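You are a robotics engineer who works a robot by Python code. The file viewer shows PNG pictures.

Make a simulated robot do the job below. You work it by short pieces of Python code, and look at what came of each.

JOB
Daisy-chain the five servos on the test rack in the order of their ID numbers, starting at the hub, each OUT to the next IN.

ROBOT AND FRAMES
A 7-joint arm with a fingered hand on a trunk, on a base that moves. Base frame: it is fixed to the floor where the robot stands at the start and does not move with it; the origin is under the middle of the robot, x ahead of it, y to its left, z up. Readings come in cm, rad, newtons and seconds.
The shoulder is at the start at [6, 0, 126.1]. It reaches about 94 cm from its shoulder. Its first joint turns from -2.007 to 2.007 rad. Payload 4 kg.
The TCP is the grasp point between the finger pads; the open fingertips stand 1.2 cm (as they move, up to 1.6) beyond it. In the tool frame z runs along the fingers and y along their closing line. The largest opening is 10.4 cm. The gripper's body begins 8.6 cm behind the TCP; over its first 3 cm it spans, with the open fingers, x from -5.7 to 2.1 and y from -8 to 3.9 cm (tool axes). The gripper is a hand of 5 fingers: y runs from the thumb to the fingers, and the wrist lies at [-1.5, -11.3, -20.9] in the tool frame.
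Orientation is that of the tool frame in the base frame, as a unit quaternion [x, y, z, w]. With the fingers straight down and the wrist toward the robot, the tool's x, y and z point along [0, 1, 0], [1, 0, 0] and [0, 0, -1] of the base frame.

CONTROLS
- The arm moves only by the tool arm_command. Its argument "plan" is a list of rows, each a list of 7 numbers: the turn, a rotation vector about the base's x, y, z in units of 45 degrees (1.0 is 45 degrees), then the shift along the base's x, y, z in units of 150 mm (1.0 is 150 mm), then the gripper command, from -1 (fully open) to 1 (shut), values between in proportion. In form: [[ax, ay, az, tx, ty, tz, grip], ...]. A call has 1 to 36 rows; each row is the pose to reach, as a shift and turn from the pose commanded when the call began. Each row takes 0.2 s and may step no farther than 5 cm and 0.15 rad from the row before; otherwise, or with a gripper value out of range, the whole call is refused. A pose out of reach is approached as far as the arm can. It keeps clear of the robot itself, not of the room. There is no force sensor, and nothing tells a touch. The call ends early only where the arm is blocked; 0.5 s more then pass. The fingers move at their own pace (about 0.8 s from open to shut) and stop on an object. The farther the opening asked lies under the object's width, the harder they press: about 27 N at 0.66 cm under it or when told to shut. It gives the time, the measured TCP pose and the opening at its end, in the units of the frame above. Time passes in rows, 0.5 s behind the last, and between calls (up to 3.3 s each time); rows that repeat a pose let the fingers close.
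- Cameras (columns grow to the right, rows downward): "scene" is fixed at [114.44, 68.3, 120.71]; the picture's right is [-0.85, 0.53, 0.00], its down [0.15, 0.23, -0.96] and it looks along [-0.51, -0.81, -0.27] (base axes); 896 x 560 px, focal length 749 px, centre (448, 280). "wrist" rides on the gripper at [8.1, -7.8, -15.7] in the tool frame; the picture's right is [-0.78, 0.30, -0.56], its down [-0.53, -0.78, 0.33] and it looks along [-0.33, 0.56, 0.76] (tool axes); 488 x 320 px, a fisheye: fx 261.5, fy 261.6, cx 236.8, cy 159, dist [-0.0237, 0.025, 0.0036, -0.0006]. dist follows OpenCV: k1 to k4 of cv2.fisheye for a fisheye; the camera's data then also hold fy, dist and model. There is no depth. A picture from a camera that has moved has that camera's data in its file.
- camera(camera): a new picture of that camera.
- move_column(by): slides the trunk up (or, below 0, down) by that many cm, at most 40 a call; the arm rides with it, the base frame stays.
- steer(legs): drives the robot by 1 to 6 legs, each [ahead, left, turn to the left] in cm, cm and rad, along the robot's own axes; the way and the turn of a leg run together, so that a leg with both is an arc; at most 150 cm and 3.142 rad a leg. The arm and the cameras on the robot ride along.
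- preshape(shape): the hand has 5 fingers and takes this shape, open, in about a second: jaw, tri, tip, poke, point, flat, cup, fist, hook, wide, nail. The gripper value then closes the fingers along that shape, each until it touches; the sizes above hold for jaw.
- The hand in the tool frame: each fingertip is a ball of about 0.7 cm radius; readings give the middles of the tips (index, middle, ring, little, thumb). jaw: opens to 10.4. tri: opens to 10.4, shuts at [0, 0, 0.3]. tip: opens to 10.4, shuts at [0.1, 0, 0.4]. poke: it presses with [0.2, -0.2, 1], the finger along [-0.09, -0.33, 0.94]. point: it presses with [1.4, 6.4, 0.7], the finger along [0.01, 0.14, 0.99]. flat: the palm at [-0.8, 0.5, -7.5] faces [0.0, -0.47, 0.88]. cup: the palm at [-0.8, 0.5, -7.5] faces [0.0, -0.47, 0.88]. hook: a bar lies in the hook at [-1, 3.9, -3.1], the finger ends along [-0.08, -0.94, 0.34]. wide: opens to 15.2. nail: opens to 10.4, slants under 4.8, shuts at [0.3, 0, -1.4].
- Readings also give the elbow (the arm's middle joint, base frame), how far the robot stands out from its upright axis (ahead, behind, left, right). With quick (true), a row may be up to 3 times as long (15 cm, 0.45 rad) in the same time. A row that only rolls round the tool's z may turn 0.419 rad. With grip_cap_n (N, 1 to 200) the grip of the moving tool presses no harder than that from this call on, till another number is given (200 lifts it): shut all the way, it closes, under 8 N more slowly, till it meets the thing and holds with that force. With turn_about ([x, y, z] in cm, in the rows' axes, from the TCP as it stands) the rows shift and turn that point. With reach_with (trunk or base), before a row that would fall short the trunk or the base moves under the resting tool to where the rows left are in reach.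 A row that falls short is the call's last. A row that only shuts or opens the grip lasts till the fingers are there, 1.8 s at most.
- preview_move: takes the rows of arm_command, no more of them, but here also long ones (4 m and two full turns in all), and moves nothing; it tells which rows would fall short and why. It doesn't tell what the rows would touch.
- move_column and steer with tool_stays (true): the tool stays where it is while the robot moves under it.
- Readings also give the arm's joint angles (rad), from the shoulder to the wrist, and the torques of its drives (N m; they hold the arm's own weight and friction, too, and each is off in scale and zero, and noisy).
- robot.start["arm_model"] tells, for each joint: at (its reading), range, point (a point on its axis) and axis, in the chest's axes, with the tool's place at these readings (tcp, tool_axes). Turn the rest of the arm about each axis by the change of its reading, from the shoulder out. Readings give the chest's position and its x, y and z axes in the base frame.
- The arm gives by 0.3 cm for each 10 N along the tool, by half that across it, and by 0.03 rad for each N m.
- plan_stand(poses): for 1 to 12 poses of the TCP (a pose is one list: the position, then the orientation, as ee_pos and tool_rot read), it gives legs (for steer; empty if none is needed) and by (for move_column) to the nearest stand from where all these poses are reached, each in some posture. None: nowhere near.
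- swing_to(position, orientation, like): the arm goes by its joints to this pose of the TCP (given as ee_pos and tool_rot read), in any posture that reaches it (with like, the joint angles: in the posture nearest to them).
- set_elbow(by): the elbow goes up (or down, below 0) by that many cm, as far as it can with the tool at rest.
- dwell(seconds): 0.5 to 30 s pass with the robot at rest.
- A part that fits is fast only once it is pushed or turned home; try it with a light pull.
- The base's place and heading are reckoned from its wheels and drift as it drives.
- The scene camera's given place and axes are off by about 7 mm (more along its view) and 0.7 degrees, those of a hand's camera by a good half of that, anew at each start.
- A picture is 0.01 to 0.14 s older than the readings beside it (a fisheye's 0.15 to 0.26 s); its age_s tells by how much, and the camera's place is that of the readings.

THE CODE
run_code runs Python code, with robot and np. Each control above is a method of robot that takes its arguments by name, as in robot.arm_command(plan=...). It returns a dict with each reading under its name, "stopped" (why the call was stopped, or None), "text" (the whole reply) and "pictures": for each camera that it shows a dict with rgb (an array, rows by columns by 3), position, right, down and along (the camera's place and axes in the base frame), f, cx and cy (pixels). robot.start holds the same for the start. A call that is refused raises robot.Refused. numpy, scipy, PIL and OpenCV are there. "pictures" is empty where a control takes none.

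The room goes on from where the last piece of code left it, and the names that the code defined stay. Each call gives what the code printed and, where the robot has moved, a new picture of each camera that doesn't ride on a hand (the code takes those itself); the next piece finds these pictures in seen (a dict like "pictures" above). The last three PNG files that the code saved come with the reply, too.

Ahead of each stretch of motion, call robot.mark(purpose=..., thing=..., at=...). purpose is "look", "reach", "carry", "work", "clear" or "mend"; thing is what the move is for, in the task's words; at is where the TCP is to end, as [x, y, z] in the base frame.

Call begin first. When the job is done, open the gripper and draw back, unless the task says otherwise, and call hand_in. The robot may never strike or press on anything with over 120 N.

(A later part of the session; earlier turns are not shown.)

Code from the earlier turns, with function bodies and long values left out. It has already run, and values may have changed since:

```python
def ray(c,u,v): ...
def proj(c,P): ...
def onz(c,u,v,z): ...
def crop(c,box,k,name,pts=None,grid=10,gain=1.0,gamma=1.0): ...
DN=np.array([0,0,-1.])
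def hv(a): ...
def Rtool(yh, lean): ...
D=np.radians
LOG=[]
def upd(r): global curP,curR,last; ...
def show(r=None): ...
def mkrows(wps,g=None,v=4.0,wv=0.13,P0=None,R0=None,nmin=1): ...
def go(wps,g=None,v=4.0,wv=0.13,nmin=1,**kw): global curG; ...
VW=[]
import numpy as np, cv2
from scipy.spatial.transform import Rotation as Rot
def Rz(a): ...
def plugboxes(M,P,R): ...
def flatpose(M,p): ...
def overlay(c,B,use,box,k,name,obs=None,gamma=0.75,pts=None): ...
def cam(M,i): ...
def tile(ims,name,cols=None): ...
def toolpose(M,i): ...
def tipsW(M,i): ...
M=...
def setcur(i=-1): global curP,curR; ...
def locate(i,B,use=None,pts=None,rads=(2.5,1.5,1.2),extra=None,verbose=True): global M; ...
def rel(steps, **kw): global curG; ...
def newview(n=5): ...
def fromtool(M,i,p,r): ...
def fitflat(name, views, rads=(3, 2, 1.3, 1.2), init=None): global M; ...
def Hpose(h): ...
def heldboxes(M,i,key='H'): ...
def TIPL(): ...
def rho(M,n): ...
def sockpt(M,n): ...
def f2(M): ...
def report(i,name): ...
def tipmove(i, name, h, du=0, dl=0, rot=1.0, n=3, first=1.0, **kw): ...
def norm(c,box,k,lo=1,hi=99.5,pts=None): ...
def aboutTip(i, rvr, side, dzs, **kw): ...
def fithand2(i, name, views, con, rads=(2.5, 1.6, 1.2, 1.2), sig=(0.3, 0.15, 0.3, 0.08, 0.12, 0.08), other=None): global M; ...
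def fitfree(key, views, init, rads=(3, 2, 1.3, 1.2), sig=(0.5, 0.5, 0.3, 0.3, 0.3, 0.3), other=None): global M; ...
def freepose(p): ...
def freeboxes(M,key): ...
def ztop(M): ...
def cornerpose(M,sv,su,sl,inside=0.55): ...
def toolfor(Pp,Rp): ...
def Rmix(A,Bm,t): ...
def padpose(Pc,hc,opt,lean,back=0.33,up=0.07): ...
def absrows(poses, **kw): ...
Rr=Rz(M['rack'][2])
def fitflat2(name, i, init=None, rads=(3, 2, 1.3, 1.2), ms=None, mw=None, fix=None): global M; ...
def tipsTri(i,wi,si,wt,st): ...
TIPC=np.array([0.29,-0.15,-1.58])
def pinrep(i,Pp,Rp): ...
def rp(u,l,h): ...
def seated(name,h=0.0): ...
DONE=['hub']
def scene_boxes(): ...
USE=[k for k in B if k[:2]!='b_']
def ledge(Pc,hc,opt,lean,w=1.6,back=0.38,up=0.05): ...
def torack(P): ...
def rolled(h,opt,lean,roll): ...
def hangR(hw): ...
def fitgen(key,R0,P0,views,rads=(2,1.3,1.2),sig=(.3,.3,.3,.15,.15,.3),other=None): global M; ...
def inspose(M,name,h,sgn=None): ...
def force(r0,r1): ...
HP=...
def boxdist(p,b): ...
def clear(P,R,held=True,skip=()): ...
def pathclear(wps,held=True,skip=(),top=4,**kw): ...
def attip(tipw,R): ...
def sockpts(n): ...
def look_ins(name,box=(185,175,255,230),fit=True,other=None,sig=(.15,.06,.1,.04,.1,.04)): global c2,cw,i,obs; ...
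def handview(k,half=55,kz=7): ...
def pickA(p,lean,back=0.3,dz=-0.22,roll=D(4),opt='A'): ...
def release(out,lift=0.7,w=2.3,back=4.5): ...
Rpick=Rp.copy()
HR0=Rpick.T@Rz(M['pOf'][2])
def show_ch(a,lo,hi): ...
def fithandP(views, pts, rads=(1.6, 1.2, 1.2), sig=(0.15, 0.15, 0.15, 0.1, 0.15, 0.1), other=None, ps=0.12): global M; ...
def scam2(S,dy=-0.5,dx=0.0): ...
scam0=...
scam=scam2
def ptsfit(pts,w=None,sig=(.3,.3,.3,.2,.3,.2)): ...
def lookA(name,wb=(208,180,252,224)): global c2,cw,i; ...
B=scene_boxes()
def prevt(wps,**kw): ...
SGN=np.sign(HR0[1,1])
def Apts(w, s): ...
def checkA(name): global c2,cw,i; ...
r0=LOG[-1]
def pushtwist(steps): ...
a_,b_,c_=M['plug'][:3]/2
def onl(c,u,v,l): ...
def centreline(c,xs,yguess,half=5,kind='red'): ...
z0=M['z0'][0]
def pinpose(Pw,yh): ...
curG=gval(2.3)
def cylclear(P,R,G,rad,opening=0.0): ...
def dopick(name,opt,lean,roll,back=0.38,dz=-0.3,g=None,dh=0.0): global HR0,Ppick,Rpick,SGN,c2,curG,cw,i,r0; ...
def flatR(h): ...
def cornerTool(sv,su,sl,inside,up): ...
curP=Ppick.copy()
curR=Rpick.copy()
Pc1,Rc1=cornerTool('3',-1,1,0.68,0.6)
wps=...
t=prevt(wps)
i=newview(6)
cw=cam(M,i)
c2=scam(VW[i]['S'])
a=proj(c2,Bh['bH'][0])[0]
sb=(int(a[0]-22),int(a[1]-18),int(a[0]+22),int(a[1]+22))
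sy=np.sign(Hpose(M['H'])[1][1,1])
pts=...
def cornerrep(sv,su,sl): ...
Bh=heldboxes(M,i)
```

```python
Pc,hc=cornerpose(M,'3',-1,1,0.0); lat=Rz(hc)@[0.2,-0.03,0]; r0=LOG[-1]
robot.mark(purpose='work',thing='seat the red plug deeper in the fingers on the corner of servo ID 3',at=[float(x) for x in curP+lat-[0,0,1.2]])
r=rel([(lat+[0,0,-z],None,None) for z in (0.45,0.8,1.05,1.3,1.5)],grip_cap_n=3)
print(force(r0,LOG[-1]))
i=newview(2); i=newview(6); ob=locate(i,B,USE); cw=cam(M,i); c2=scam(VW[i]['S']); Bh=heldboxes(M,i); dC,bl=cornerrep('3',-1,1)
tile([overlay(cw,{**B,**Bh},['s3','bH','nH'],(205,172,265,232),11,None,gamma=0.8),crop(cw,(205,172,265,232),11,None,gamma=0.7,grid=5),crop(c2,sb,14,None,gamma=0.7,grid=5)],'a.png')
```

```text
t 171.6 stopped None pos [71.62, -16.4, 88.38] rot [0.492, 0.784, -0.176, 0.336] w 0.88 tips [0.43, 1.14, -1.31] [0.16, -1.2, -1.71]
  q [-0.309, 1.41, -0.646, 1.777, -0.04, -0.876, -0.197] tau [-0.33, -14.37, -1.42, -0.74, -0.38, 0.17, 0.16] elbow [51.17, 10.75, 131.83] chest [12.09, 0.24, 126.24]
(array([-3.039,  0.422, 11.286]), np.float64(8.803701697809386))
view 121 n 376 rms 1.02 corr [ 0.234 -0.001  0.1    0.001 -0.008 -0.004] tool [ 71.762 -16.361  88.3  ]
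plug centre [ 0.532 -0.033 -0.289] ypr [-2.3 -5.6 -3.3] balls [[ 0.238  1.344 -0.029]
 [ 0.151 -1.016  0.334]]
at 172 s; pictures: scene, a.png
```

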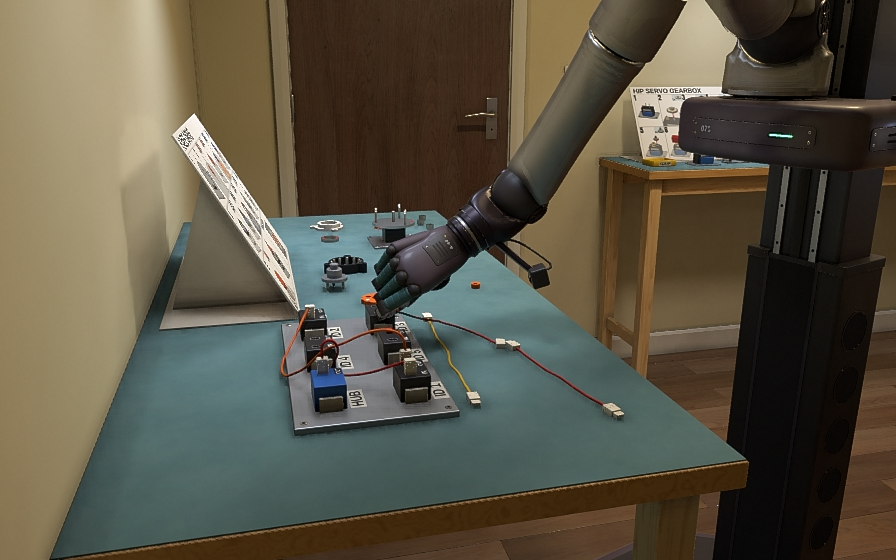

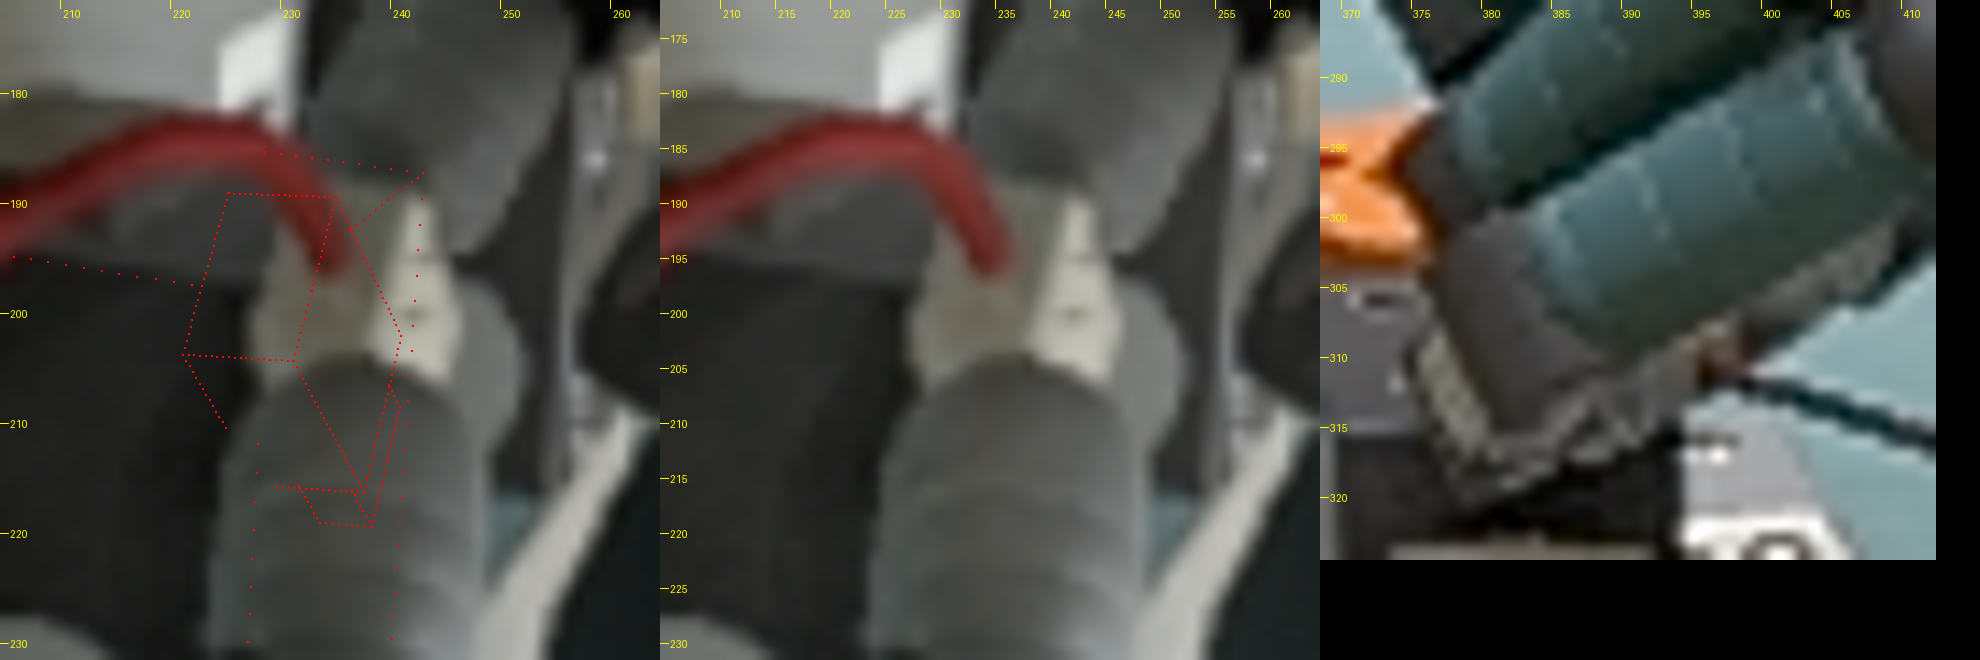

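```python
r=rel([([0,0,-0.25],None,None)]*1); print(force(r0,LOG[-1]))
r=rel([([0,0,0.25],None,1.0),([0,0,0.45],None,1.0)],grip_cap_n=25); print(force(r0,LOG[-1]))
i=newview(2); i=newview(4); ob=locate(i,B,USE); cw=cam(M,i); c2=scam(VW[i]['S'])
crop(cw,(205,172,265,232),11,'b.png',gamma=0.7,grid=5)
M['H']=np.r_[TIPC+[0,-0.1,0]+HR0@[0.38,0,-0.2],0,0,0]
setcur(i); curP=curP-[0,0,0.15]
P1,R1=inspose(M,'3in',1.0)
Ra=Rmix(curR,R1,0.12); Rb=Rmix(curR,R1,0.8)
wps=[(curP+[0,0,1.6],curR,1.0),(attip(rp(-4.6,-9.3,6.3),Rb),Rb),(P1,R1,1.0)]
pathclear(wps); t=prevt(wps); print(t)
```

```text
t 172.4 stopped None pos [71.66, -16.37, 88.13] rot [0.492, 0.784, -0.175, 0.336] w 0.92 tips [0.46, 1.1, -1.46] [0.16, -1.2, -1.71]
  q [-0.311, 1.414, -0.644, 1.777, -0.037, -0.878, -0.197] tau [-0.66, -12.55, -1.73, -0.71, -0.27, 0.25, 0.15] elbow [51.16, 10.44, 131.74] chest [12.06, 0.26, 126.23]
(array([-4.223,  1.541, 14.58 ]), np.float64(10.953740164701605))
t 173.1 stopped None pos [71.59, -16.34, 88.31] rot [0.491, 0.785, -0.177, 0.334] w 0.81 tips [0.4, 1.02, -1.23] [0.07, -1.35, -1.61]
  q [-0.311, 1.408, -0.646, 1.782, -0.042, -0.878, -0.197] tau [-0.02, -15.7, -4.3, -0.87, 0.29, 0.0, -0.01] elbow [51.0, 10.5, 131.82] chest [12.14, 0.17, 126.22]
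(array([-2.861,  2.24 ,  6.844]), np.float64(4.191284019657161))
view 123 n 360 rms 0.95 corr [ 0.059 -0.081  0.092  0.002 -0.006 -0.001] tool [ 71.693 -16.244  88.228]
rows 15 [('thumb', (0.8, 's3', 1)), ('plug', (0.8, 's3', 1)), ('idx', (0.9, 's3', 1)), ('nose', (1.0, 's3', 15)), ('rpip', (1.5, 's3', 15)), ('dip', (1.7, 's3', 1))]
(15, 'every row is in reach')
at 173 s; pictures: scene, b.png
```

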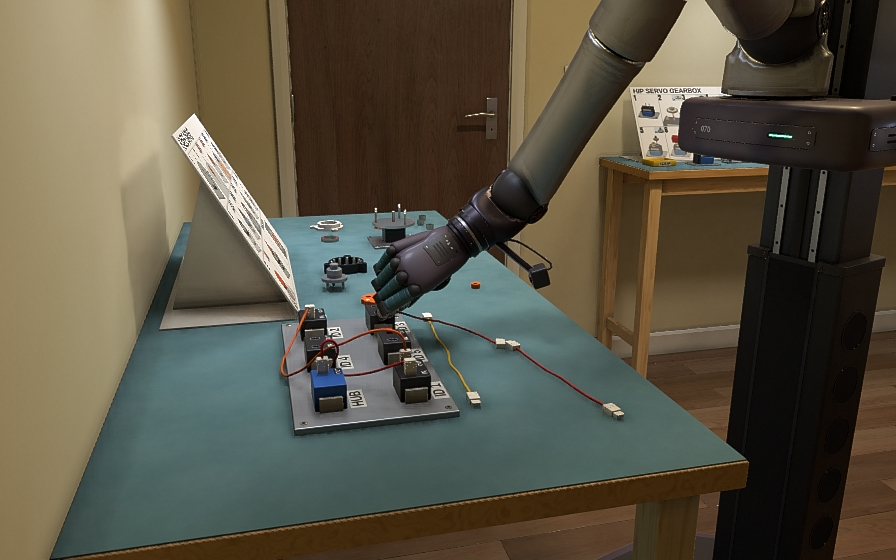

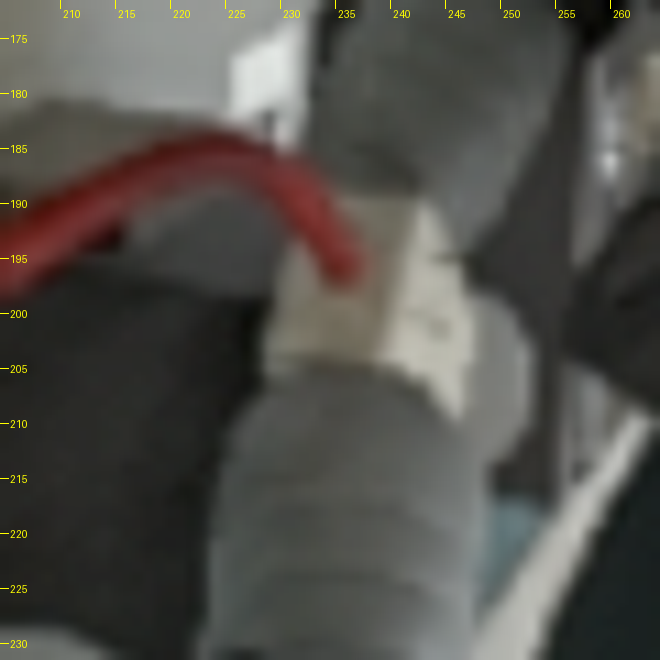

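```python
robot.mark(purpose='carry',thing='short red cable plug to IN of servo ID 3',at=[float(x) for x in P1])
r=go(wps,grip_cap_n=26)
def hoverA(name,wb=(212,178,256,222)):
    global i,cw,c2,sb,WB
    i=newview(2); i=newview(8); ob=locate(i,B,USE); WB=wb
    cw=cam(M,i); c2=scam(VW[i]['S']); Bh=heldboxes(M,i); report(i,name)
    a=proj(c2,sockpt(M,name))[0]; sb=(int(a[0]-17),int(a[1]-32),int(a[0]+17),int(a[1]+6))
    tile([overlay(cw,Bh,list(Bh),wb,14,None,gamma=0.9),overlay(c2,Bh,list(Bh),sb,17,None,gamma=0.7,pts=proj(c2,sockpts(name)))],'a.png')
    tile([crop(cw,wb,14,None,gamma=1.0,grid=5),crop(c2,sb,17,None,gamma=0.8,grid=5)],'b.png')
hoverA('3in')
```

```text
t 177.3 stopped None pos [73.0, -16.47, 90.23] rot [0.759, 0.522, 0.322, -0.221] w 0.56 tips [0.38, 0.91, -1.33] [0.33, -1.22, -1.52]
  q [0.557, 1.29, -0.079, 1.454, -1.26, -0.873, 1.532] tau [-0.99, -21.41, 0.4, -3.36, 0.55, -0.99, -0.08] elbow [46.52, -17.55, 136.32] chest [12.15, 0.11, 126.19]
  rows 15 err [-0.06 -0.29 -0.01] [-0.06 -0.02 -0.11]
view 125 n 428 rms 0.71 corr [-0.087 -0.079 -0.016 -0.003  0.    -0.002] tool [ 73.134 -16.408  90.236]
tip - socket (u,l,h) [ 0.136 -0.201  0.998] axis tilt u,l [-0.1 -0.3] yaw -0.0
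at 177 s; pictures: scene, a.png, b.png
```

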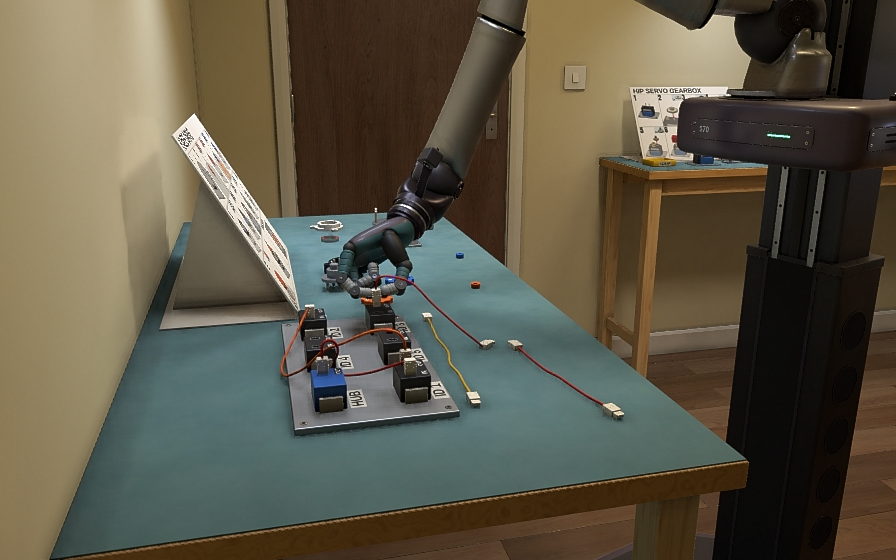

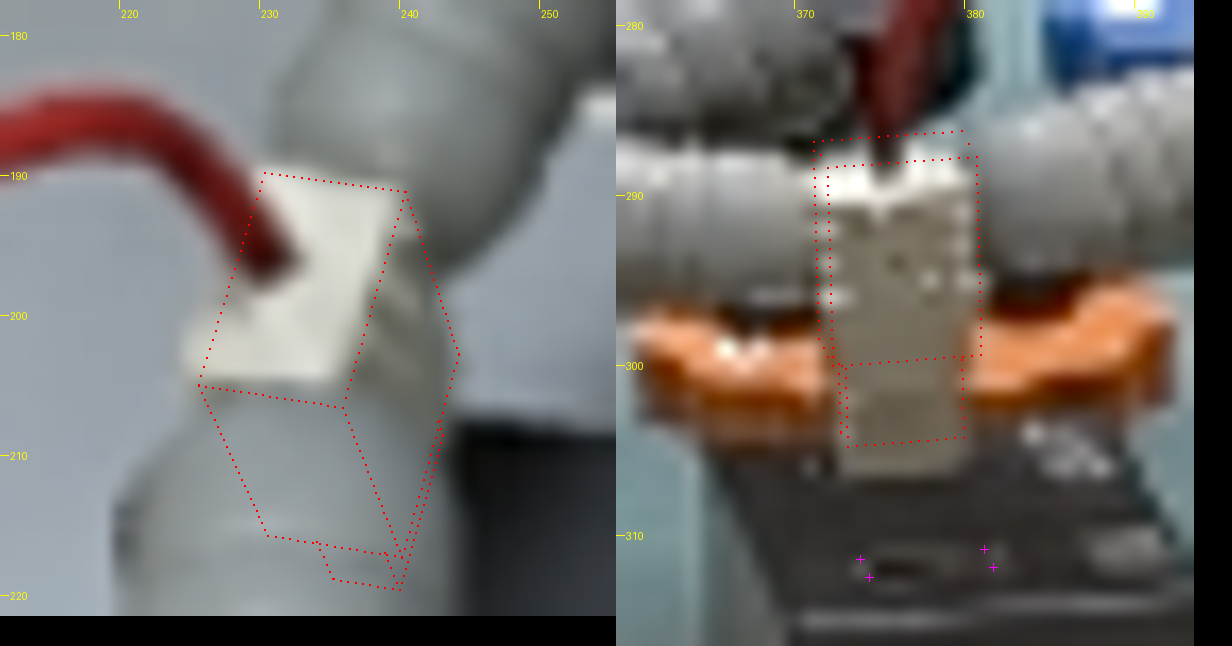

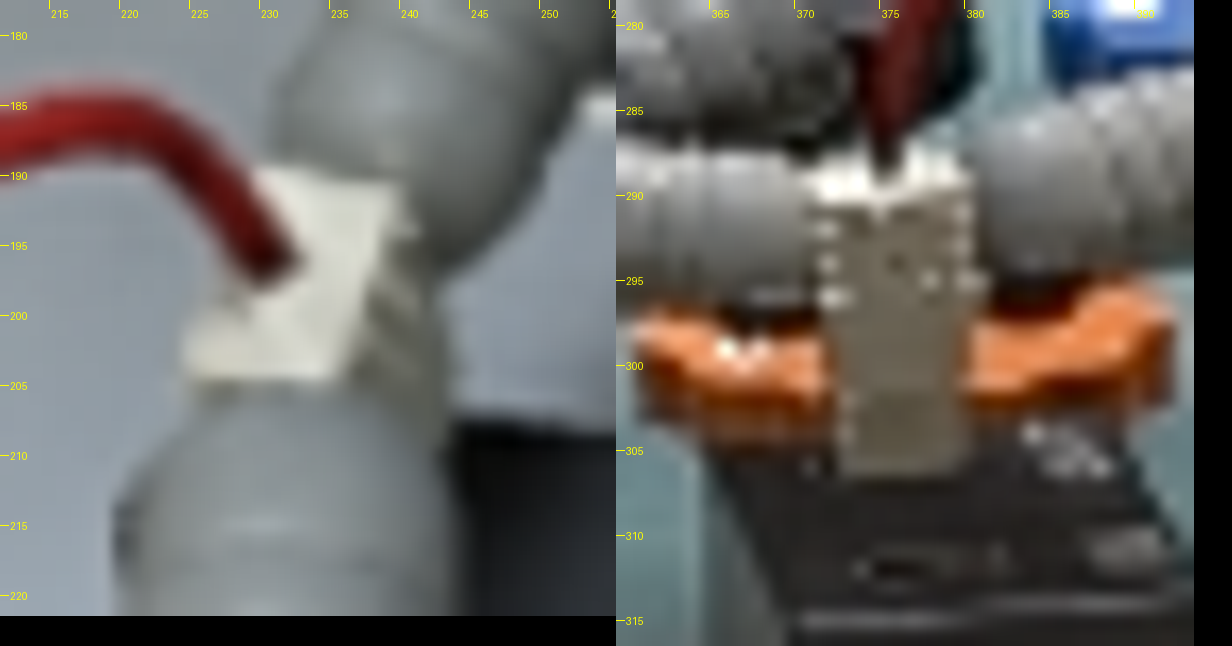

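```python
ptsfit(Apts([(229.0,189.3),(239.3,190.6),(224.8,203.9),(235.0,204.9),(243.8,202.3)],[(380.3,289.7),(379.7,306.2),(373.2,306.6)])); report(i,'3in')
Bh=heldboxes(M,i)
tile([overlay(cw,Bh,list(Bh),WB,14,None,gamma=0.9),overlay(c2,Bh,list(Bh),sb,17,None,gamma=0.7,pts=proj(c2,sockpts('3in')))],'b.png')
setcur(i)
r=tipmove(i,'3in',0.2,du=0.0,dl=-0.05,n=3)
d=checkA('3in')
```

```text
H [ 0.104 -0.134 -0.93 ] [ 2.7 -2.5  0.4] res [ 0.2  0.2 -0.2 -0.3  0.   0.1 -0.   0.2 -0.2  0.4 -0.5 -0.1 -0.1 -0.4 -0.4  0. ] pinch [-0.569 -0.067  0.36 ]
tip - socket (u,l,h) [ 0.209 -0.133  0.795] axis tilt u,l [-2.3 -2.7] yaw 1.6
shift [-0.174  0.144 -0.595] turn [ 1.8 -3.1 -1.6]
t 178.1 stopped None pos [72.84, -16.31, 89.54] rot [0.754, 0.512, 0.351, -0.215] w 0.56 tips [0.38, 0.91, -1.33] [0.33, -1.22, -1.52]
  q [0.586, 1.321, -0.052, 1.463, -1.197, -0.916, 1.464] tau [0.17, -20.8, 0.78, -3.66, 0.45, -1.2, -0.1] elbow [46.08, -18.78, 134.89] chest [12.15, 0.09, 126.19]
view 127 n 408 rms 0.73 corr [-0.144 -0.159 -0.025 -0.003 -0.    -0.003] tool [ 72.959 -16.198  89.771]
tip - socket (u,l,h) [-0.008  0.055  0.293] axis tilt u,l [-0.2 -0. ] yaw 0.0
fit - reading (u,l,h) [0.079 0.143 0.231]
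at 178 s; pictures: scene, b.png, a.png
```

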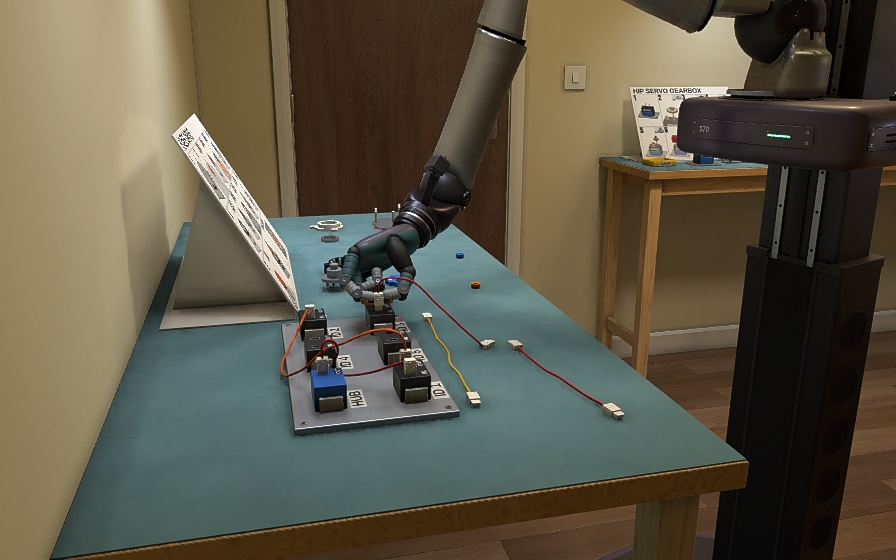

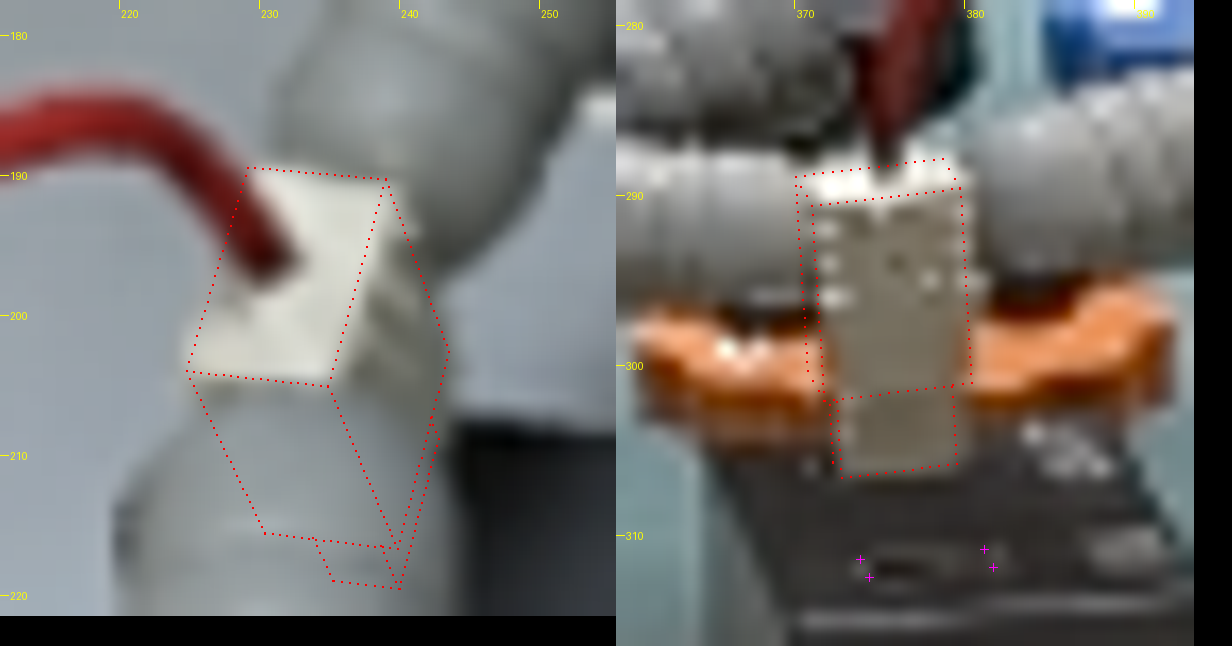

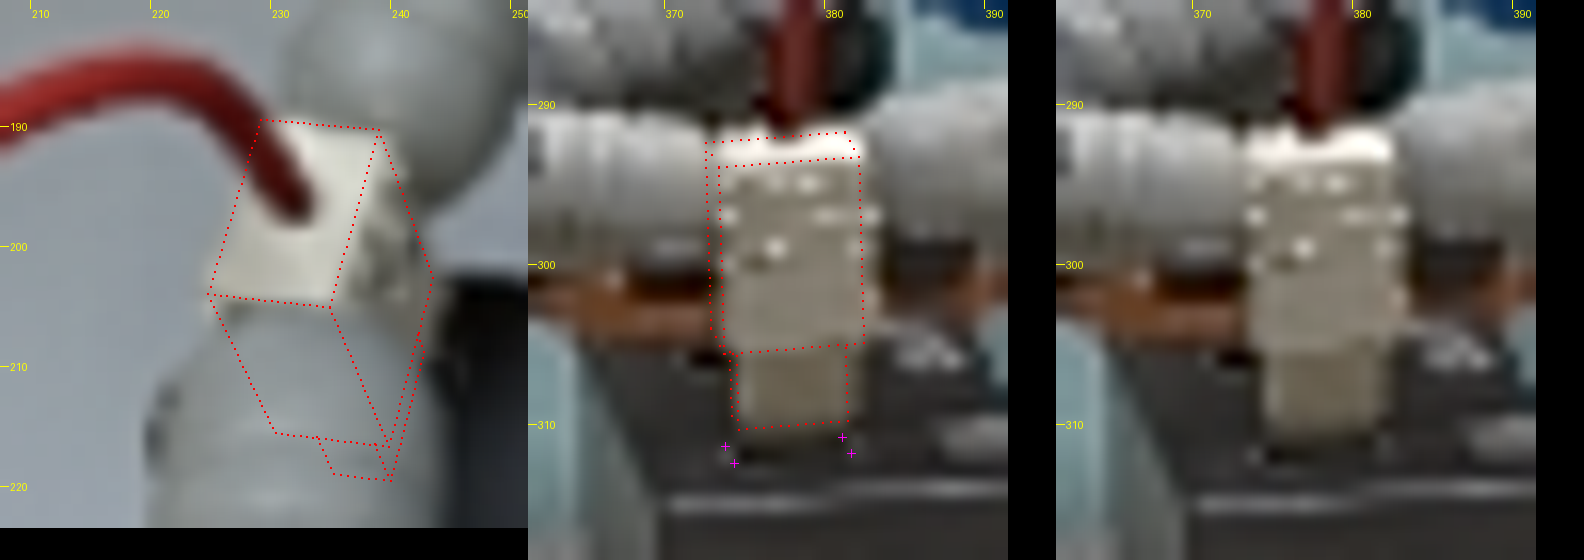

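```python
robot.mark(purpose='work',thing='push the red plug into IN of servo ID 3',at=[float(x) for x in curP-[0,0,1.4]])
r0=LOG[-1]
r=rel([(Rr@[u_,-0.08,-z],None,None) for u_,z in ((0.03,0.1),(0.03,0.35),(0.02,0.6),(0.0,0.85),(-0.03,1.1),(-0.05,1.3))])
print(force(r0,LOG[-1])); lookA('3in',wb=(212,178,256,222))
```

```text
t 179.7 stopped None pos [72.94, -16.39, 88.78] rot [0.754, 0.512, 0.353, -0.213] w 0.58 tips [0.29, 0.85, -1.32] [0.24, -1.24, -1.45]
  q [0.588, 1.349, -0.051, 1.44, -1.189, -0.918, 1.452] tau [-0.85, -15.37, -1.49, -0.73, -0.23, 1.0, -0.29] elbow [46.22, -18.98, 134.17] chest [12.09, 0.08, 126.3]
(array([ 1.445, -0.892,  9.521]), np.float64(10.76434869409932))
view 129 n 439 rms 0.7 corr [-0.104 -0.193  0.029 -0.005 -0.001 -0.002] tool [ 72.995 -16.232  88.859]
tip - socket (u,l,h) [ 0.038  0.034 -0.62 ] axis tilt u,l [-0. -0.] yaw -0.0
at 180 s; pictures: scene, a.png
```

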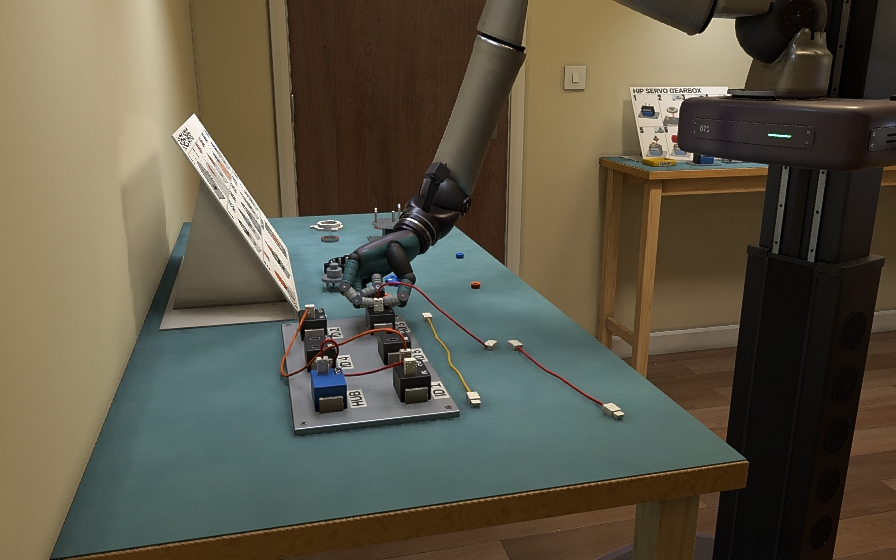

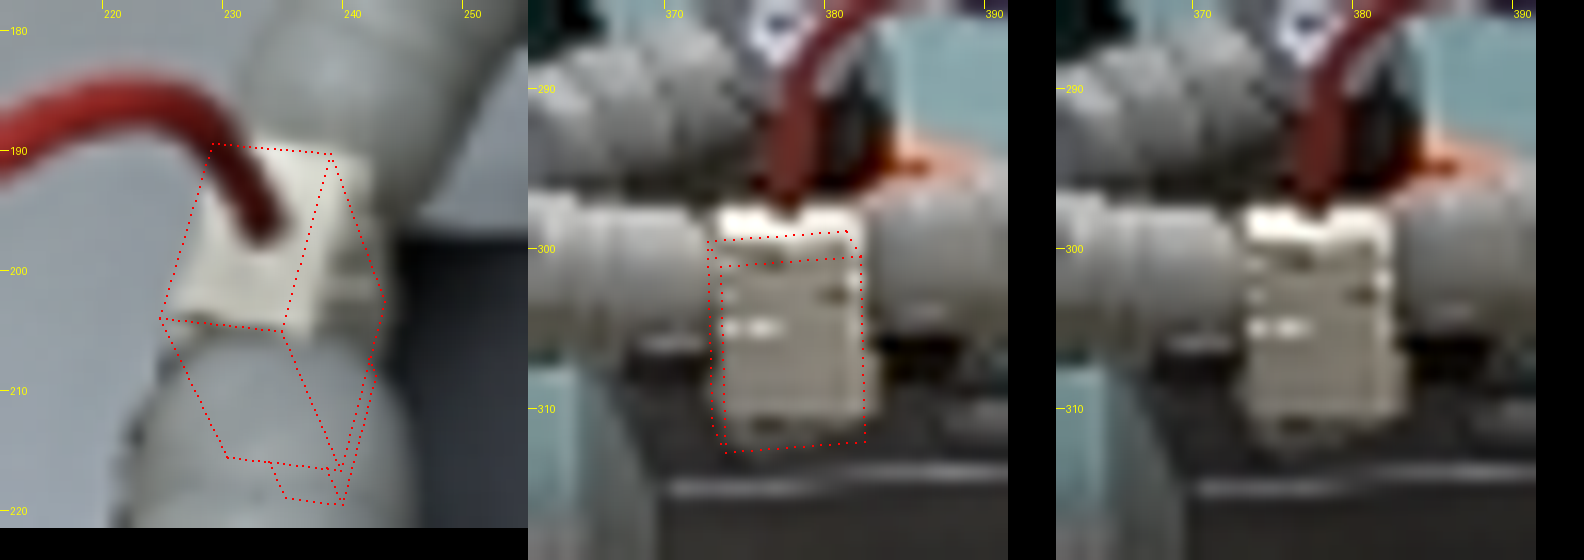

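```python
r=rel([(Rr@[0,0.02,-z],None,None) for z in (0.22,0.42,0.6)])
print(force(r0,LOG[-1])); lookA('3in',wb=(212,178,256,222))
X=onz(c2,490,344,z0+0.45); print(X)
crop(c2,(465,325,535,365),14,'b.png',gamma=0.8,grid=5)
```

```text
t 180.5 stopped None pos [72.88, -16.42, 88.38] rot [0.754, 0.512, 0.353, -0.212] w 0.59 tips [0.43, 0.93, -1.31] [0.38, -1.25, -1.52]
  q [0.588, 1.36, -0.052, 1.428, -1.189, -0.918, 1.45] tau [-1.21, -12.59, -1.06, -1.02, -0.34, 1.59, -0.32] elbow [46.29, -19.11, 133.48] chest [12.05, -0.06, 126.13]
(array([-2.658, -1.209, 16.182]), np.float64(14.427974913582142))
view 131 n 454 rms 0.74 corr [-0.143 -0.265  0.023 -0.005 -0.002 -0.002] tool [ 73.014 -16.361  88.556]
tip - socket (u,l,h) [ 0.098 -0.083 -0.922] axis tilt u,l [ 0.1 -0.1] yaw -0.0
[62.117 -5.715 85.554]
at 181 s; pictures: scene, a.png, b.png
```

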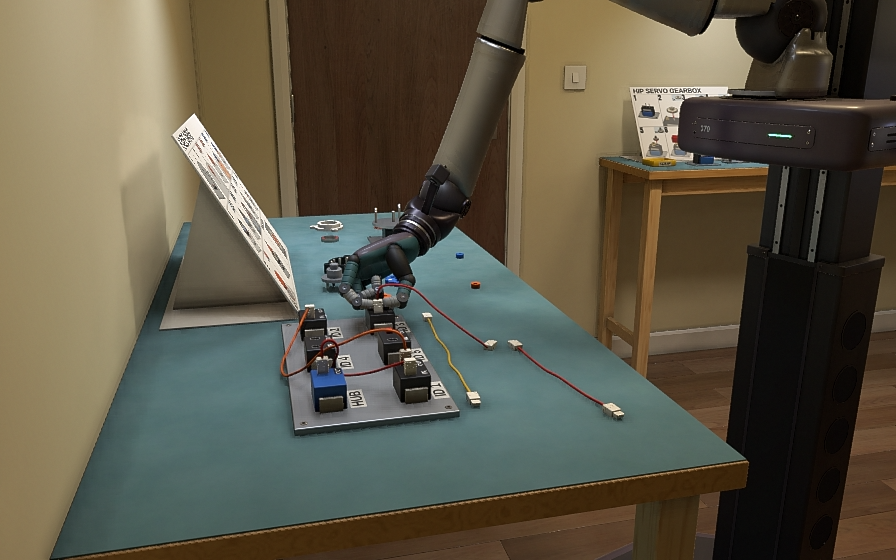

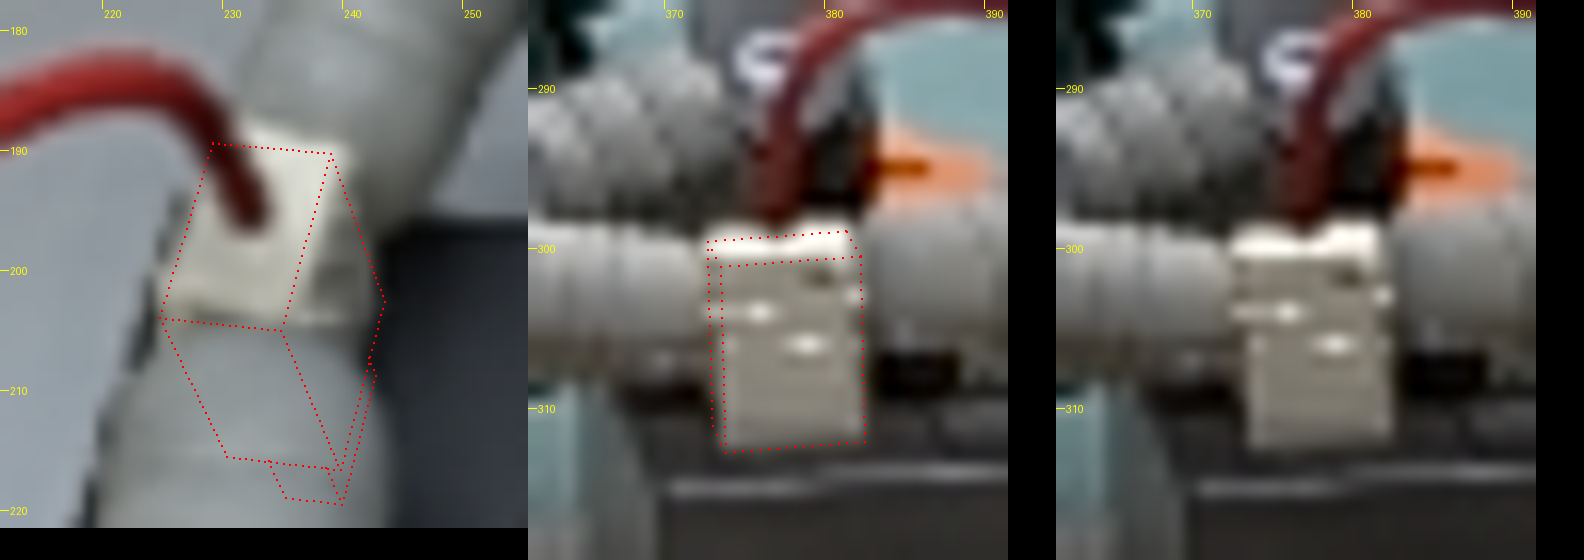

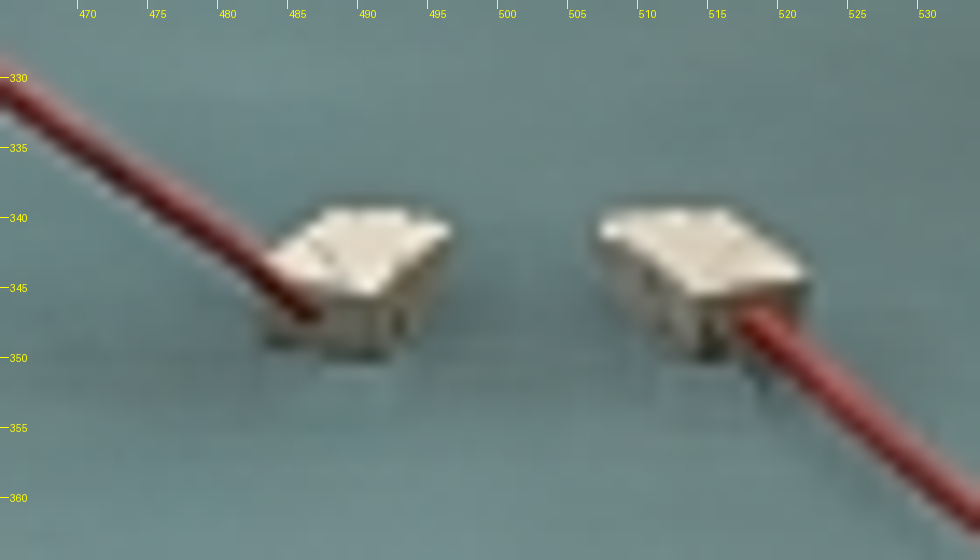

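```python
DONE.append('3in'); B=scene_boxes(); iSeat=i
def handview(k,half=62,kz=5.5,ctr=(-2,0,-6),pts=None):
    c=scam(VW[k]['S']); P,R=toolpose(M,k); a=proj(c,P+R@np.array(ctr,float))[0]
    pp=None if pts is None else proj(c,[P+R@np.array(v) for v in pts])
    return crop(c,(int(a[0]-half),int(a[1]-half),int(a[0]+half),int(a[1]+half)),kz,None,pts=pp,gamma=0.55)
for k in (44,50,56,68,74,35,32,119): print(k,np.degrees(np.arctan2(VW[k]['R'][1,1],VW[k]['R'][0,1])).round(0),np.degrees(np.arccos(-VW[k]['R'][2,2])).round(0))
tile([handview(k) for k in (50,68,32,119)],'a.png',cols=2)
```

```text
44 72.0 0.0
50 68.0 29.0
56 64.0 28.0
68 83.0 30.0
74 82.0 37.0
35 85.0 32.0
32 27.0 29.0
119 27.0 45.0
at 181 s; pictures: a.png
```

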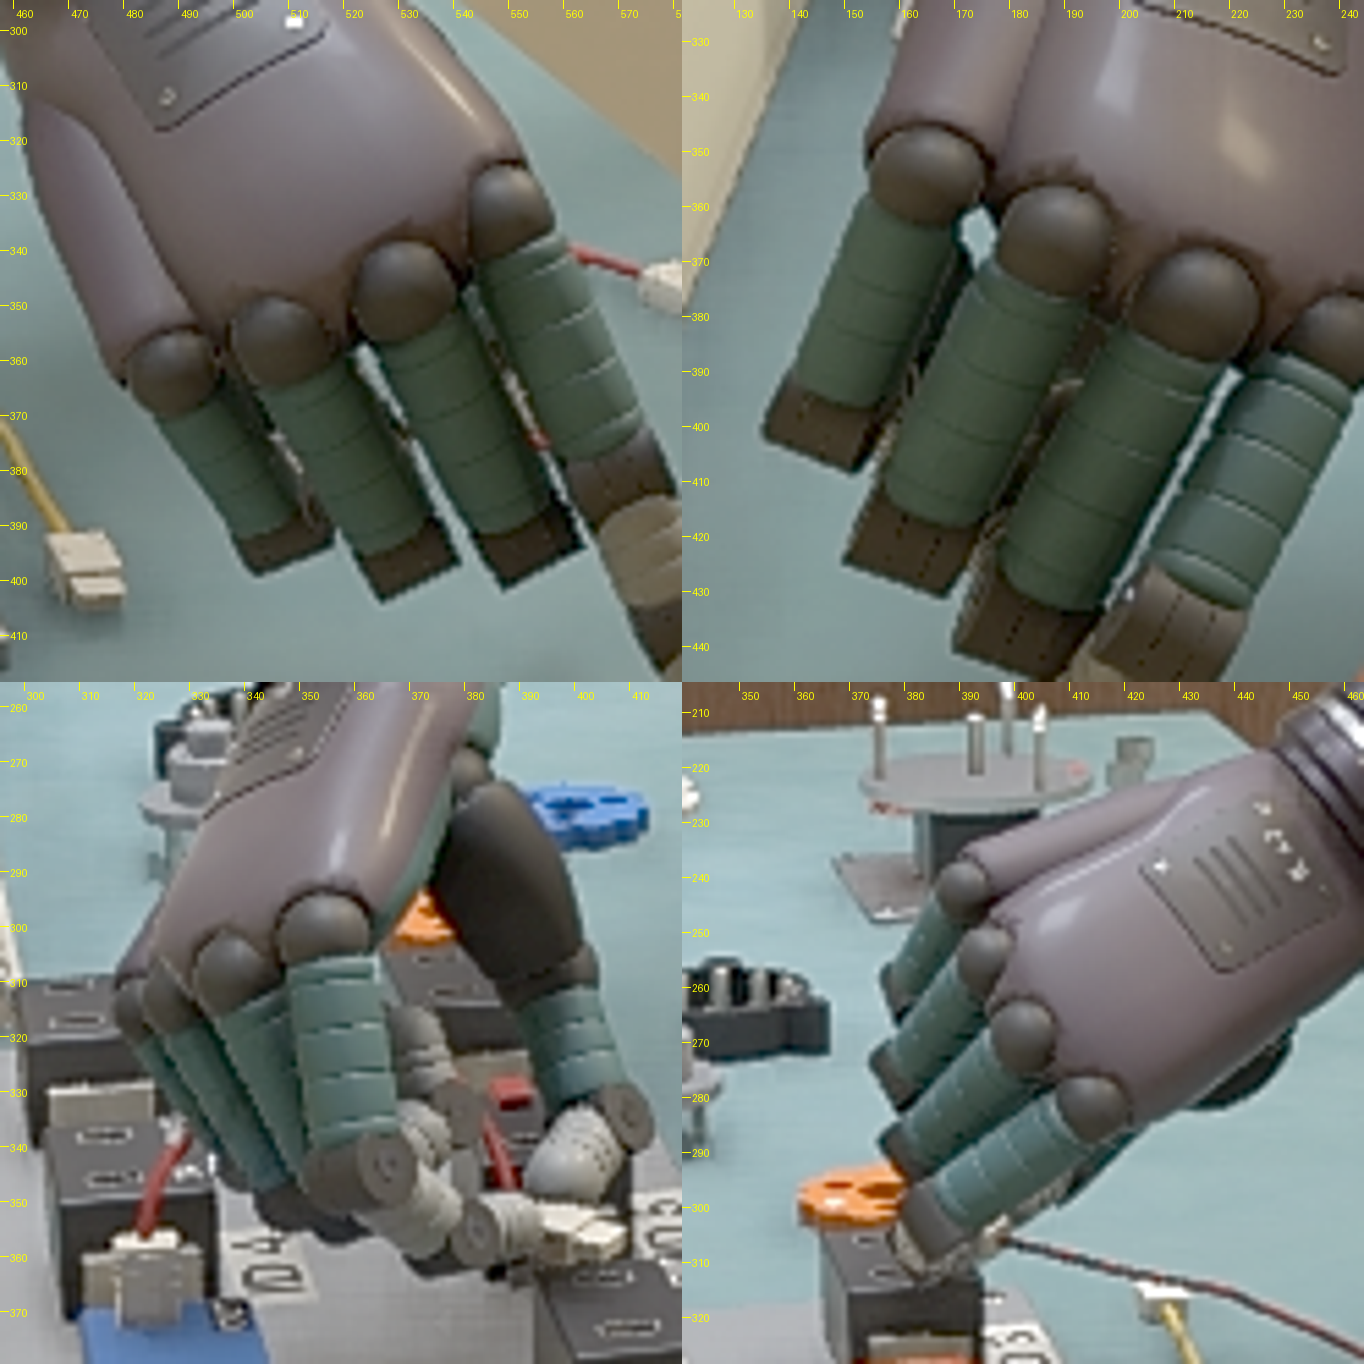

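```python
def tooltri(obs):
    A=np.zeros((3,3)); b=np.zeros(3)
    for k,u,v in obs:
        c=scam(VW[k]['S']); P,R=toolpose(M,k); d=R.T@ray(c,u,v); o=R.T@(c['position']-P); Q=np.eye(3)-np.outer(d,d); A+=Q; b+=Q@o
    X=np.linalg.solve(A,b); return X,[np.round(proj(scam(VW[k]['S']),toolpose(M,k)[0]+toolpose(M,k)[1]@X)[0]-[u,v],0) for k,u,v in obs]
K={'imcp':[(50,550.5,331.5),(32,354.5,301.5),(119,414.5,282.5)],'mmcp':[(50,531.5,348),(68,213.5,379),(32,338.5,309),(119,401,269.5)],'rmcp':[(50,508.5,357),(68,188.5,366),(32,328.5,312.5),(119,395,255.5)],
 'lmcp':[(50,489,362.5),(68,164.5,354.5),(32,322.5,315),(119,391,243)],'lpip':[(50,507.5,389.5),(68,146.5,396),(119,381,258.5)],'rpip':[(50,527.5,393),(68,163.5,418),(119,379,274)],'mpip':[(50,549,391),(68,184.5,433),(119,381.5,287.5)]}
for n,o in K.items():
    X,res=tooltri(o); print(n,X.round(1),res); HP[n]=(list(X),{'lmcp':.9,'lpip':.85}.get(n,0.95))
HP['uln1']=([-4.9,-0.3,-10.6],1.0); HP['uln2']=([-4.4,-2.5,-13.0],1.1); HP['thenar']=([0.6,-4.0,-7.0],1.7); HP['palm']=([-1.3,-1.2,-11.5],3.0); HP['ldip']=([-3.8,-0.6,-4.9],.75); HP['rdip']=([-2.5,-0.5,-3.9],.8)
HP['wr2']=([-1.5,-6.5,-15.5],3.3)
def testins(name,opt,picklean,flex=0.35):
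    R=Rtool(0,picklean if opt=='B' else -picklean); r_=R.T@Rz(np.pi/2 if opt=='B' else -np.pi/2); p_=TIPC+r_@[0.4,0,-0.2]
    u=hv(M['rack'][2])*np.sign(r_[1,1]); Rp=np.array([DN,u,np.cross(DN,u)]).T; R=Rp@r_.T
    P=sockpt(M,name)+[0,0,-0.72-flex]-R@(p_+r_[:,0]*TIPL())
    o=clear(P,R,held=False,skip=('idx','thumb')); print(name,opt,'insert lean',90-round(np.degrees(picklean)),[(k,round(float(v[0]),1),v[1]) for k,v in sorted(o.items(),key=lambda kv:kv[1][0])[:5]])
for pl in (36,44,50,55): testins('2out','A',D(pl))
testins('2in','A',D(36))
for pl in (28,35): testins('2out','B',D(pl))
```

```text
imcp [ 1.2  3.  -8. ] [array([0., 2.]), array([ 0., -2.]), array([-0., -0.])]
mmcp [-1.   3.5 -8. ] [array([0., 1.]), array([-1.,  2.]), array([-1., -1.]), array([1., 0.])]
rmcp [-3.   2.9 -8.1] [array([ 1., -0.]), array([-2.,  2.]), array([-1., -1.]), array([ 0., -0.])]
lmcp [-4.8  2.  -8.2] [array([0., 0.]), array([-1.,  2.]), array([-0., -1.]), array([ 0., -0.])]
lpip [-4.6  1.3 -4.7] [array([-1., -2.]), array([-0., -1.]), array([-1.,  1.])]
rpip [-3.   2.4 -3.9] [array([ 1., -2.]), array([-2., -2.]), array([-1.,  1.])]
mpip [-1.3  3.3 -3.5] [array([ 1., -2.]), array([-2., -1.]), array([-1.,  1.])]
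2out A insert lean 54 [('rmcp', -0.8, 'poster'), ('lmcp', -0.7, 'poster'), ('mmcp', 0.7, 'poster'), ('mdip', 0.8, 's2'), ('dip', 1.1, 's2')]
2out A insert lean 46 [('rmcp', -0.3, 'poster'), ('lmcp', -0.1, 'poster'), ('mdip', 0.9, 's2'), ('dip', 1.1, 's2'), ('lpip', 1.1, 'poster')]
2out A insert lean 40 [('rmcp', 0.0, 'poster'), ('lmcp', 0.3, 'poster'), ('lpip', 1.0, 'poster'), ('dip', 1.0, 's2'), ('mdip', 1.1, 's2')]
2out A insert lean 35 [('lmcp', 0.7, 'poster'), ('rmcp', 0.7, 'poster'), ('dip', 1.0, 's2'), ('lpip', 1.1, 'poster'), ('mdip', 1.2, 's2')]
2in A insert lean 54 [('rdip', -0.7, 's2'), ('mdip', 0.1, 's2'), ('rpip', 0.4, 's2'), ('ldip', 0.7, 'k2-1'), ('lpip', 0.8, 'plate')]
2out B insert lean 62 [('cam', 0.4, 's5'), ('mdip', 0.7, 'b_2in'), ('dip', 0.9, 's2'), ('mtip', 1.2, 'b_2in'), ('tip', 1.3, 's2')]
2out B insert lean 55 [('dip', 0.9, 's2'), ('mdip', 1.0, 'b_2in'), ('cam', 1.4, 's5'), ('tip', 1.4, 's2'), ('mtip', 1.5, 'b_2in')]
at 181 s; pictures: none, as the robot has not moved
```

```python
i=iSeat; c2=scam(VW[i]['S'])
ob=fitflat('Al',[(scam0(VW[i]['S']),None)],init=[61.9,-6.2,D(-137)],rads=(3,2,1.3,1.2)); ob=fitflat('Br',[(scam0(VW[i]['S']),None)],rads=(3,2,1.3,1.2))
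Bf=dict(zip(('bF','nF'),plugboxes(M,*flatpose(M,M['pAl'])))); overlay(scam0(VW[i]['S']),Bf,list(Bf),(465,325,535,365),14,'a.png',gamma=0.8)
for dh in (0,-15):
    p=M['pAl']+[0,0,D(dh)]
    Pp,Rp=pickA(p,D(28),opt='B',roll=0); Ppre,Rpre=pickA(p,D(22),opt='B',roll=0,dz=6)
    Pa=curP+Rr@[0,-1.8,4.5]
    wps=[(Pa,curR,2.5),(rp(-10,-9,14.5),Rmix(curR,Rpre,0.5)),(Ppre,Rpre)]
    print(dh,prevt(wps+[(Pp,Rp)])); pathclear(wps,held=False)
```

```text
Al [62.165 -5.808 -2.491] -142.7 sd [0.035 0.038 0.044] n 30 rms 1.1
Br [59.322 -4.028 -1.726] -98.9 sd [0.028 0.038 0.038] n 31 rms 1.1
0 (24, 'every row is in reach')
rows 23 [('thumb', (1.5, 'b_3in', 1)), ('idx', (1.7, 'b_3in', 1)), ('dip', (2.6, 'b_3in', 1)), ('rdip', (2.6, 's3', 1)), ('rpip', (2.7, 's3', 1)), ('mdip', (3.0, 's3', 1))]
-15 (22, 'every row is in reach')
rows 21 [('thumb', (1.5, 'b_3in', 1)), ('idx', (1.7, 'b_3in', 1)), ('dip', (2.6, 'b_3in', 1)), ('rdip', (2.6, 's3', 1)), ('rpip', (2.7, 's3', 1)), ('mdip', (3.0, 's3', 1))]
at 181 s; pictures: scene, a.png
```

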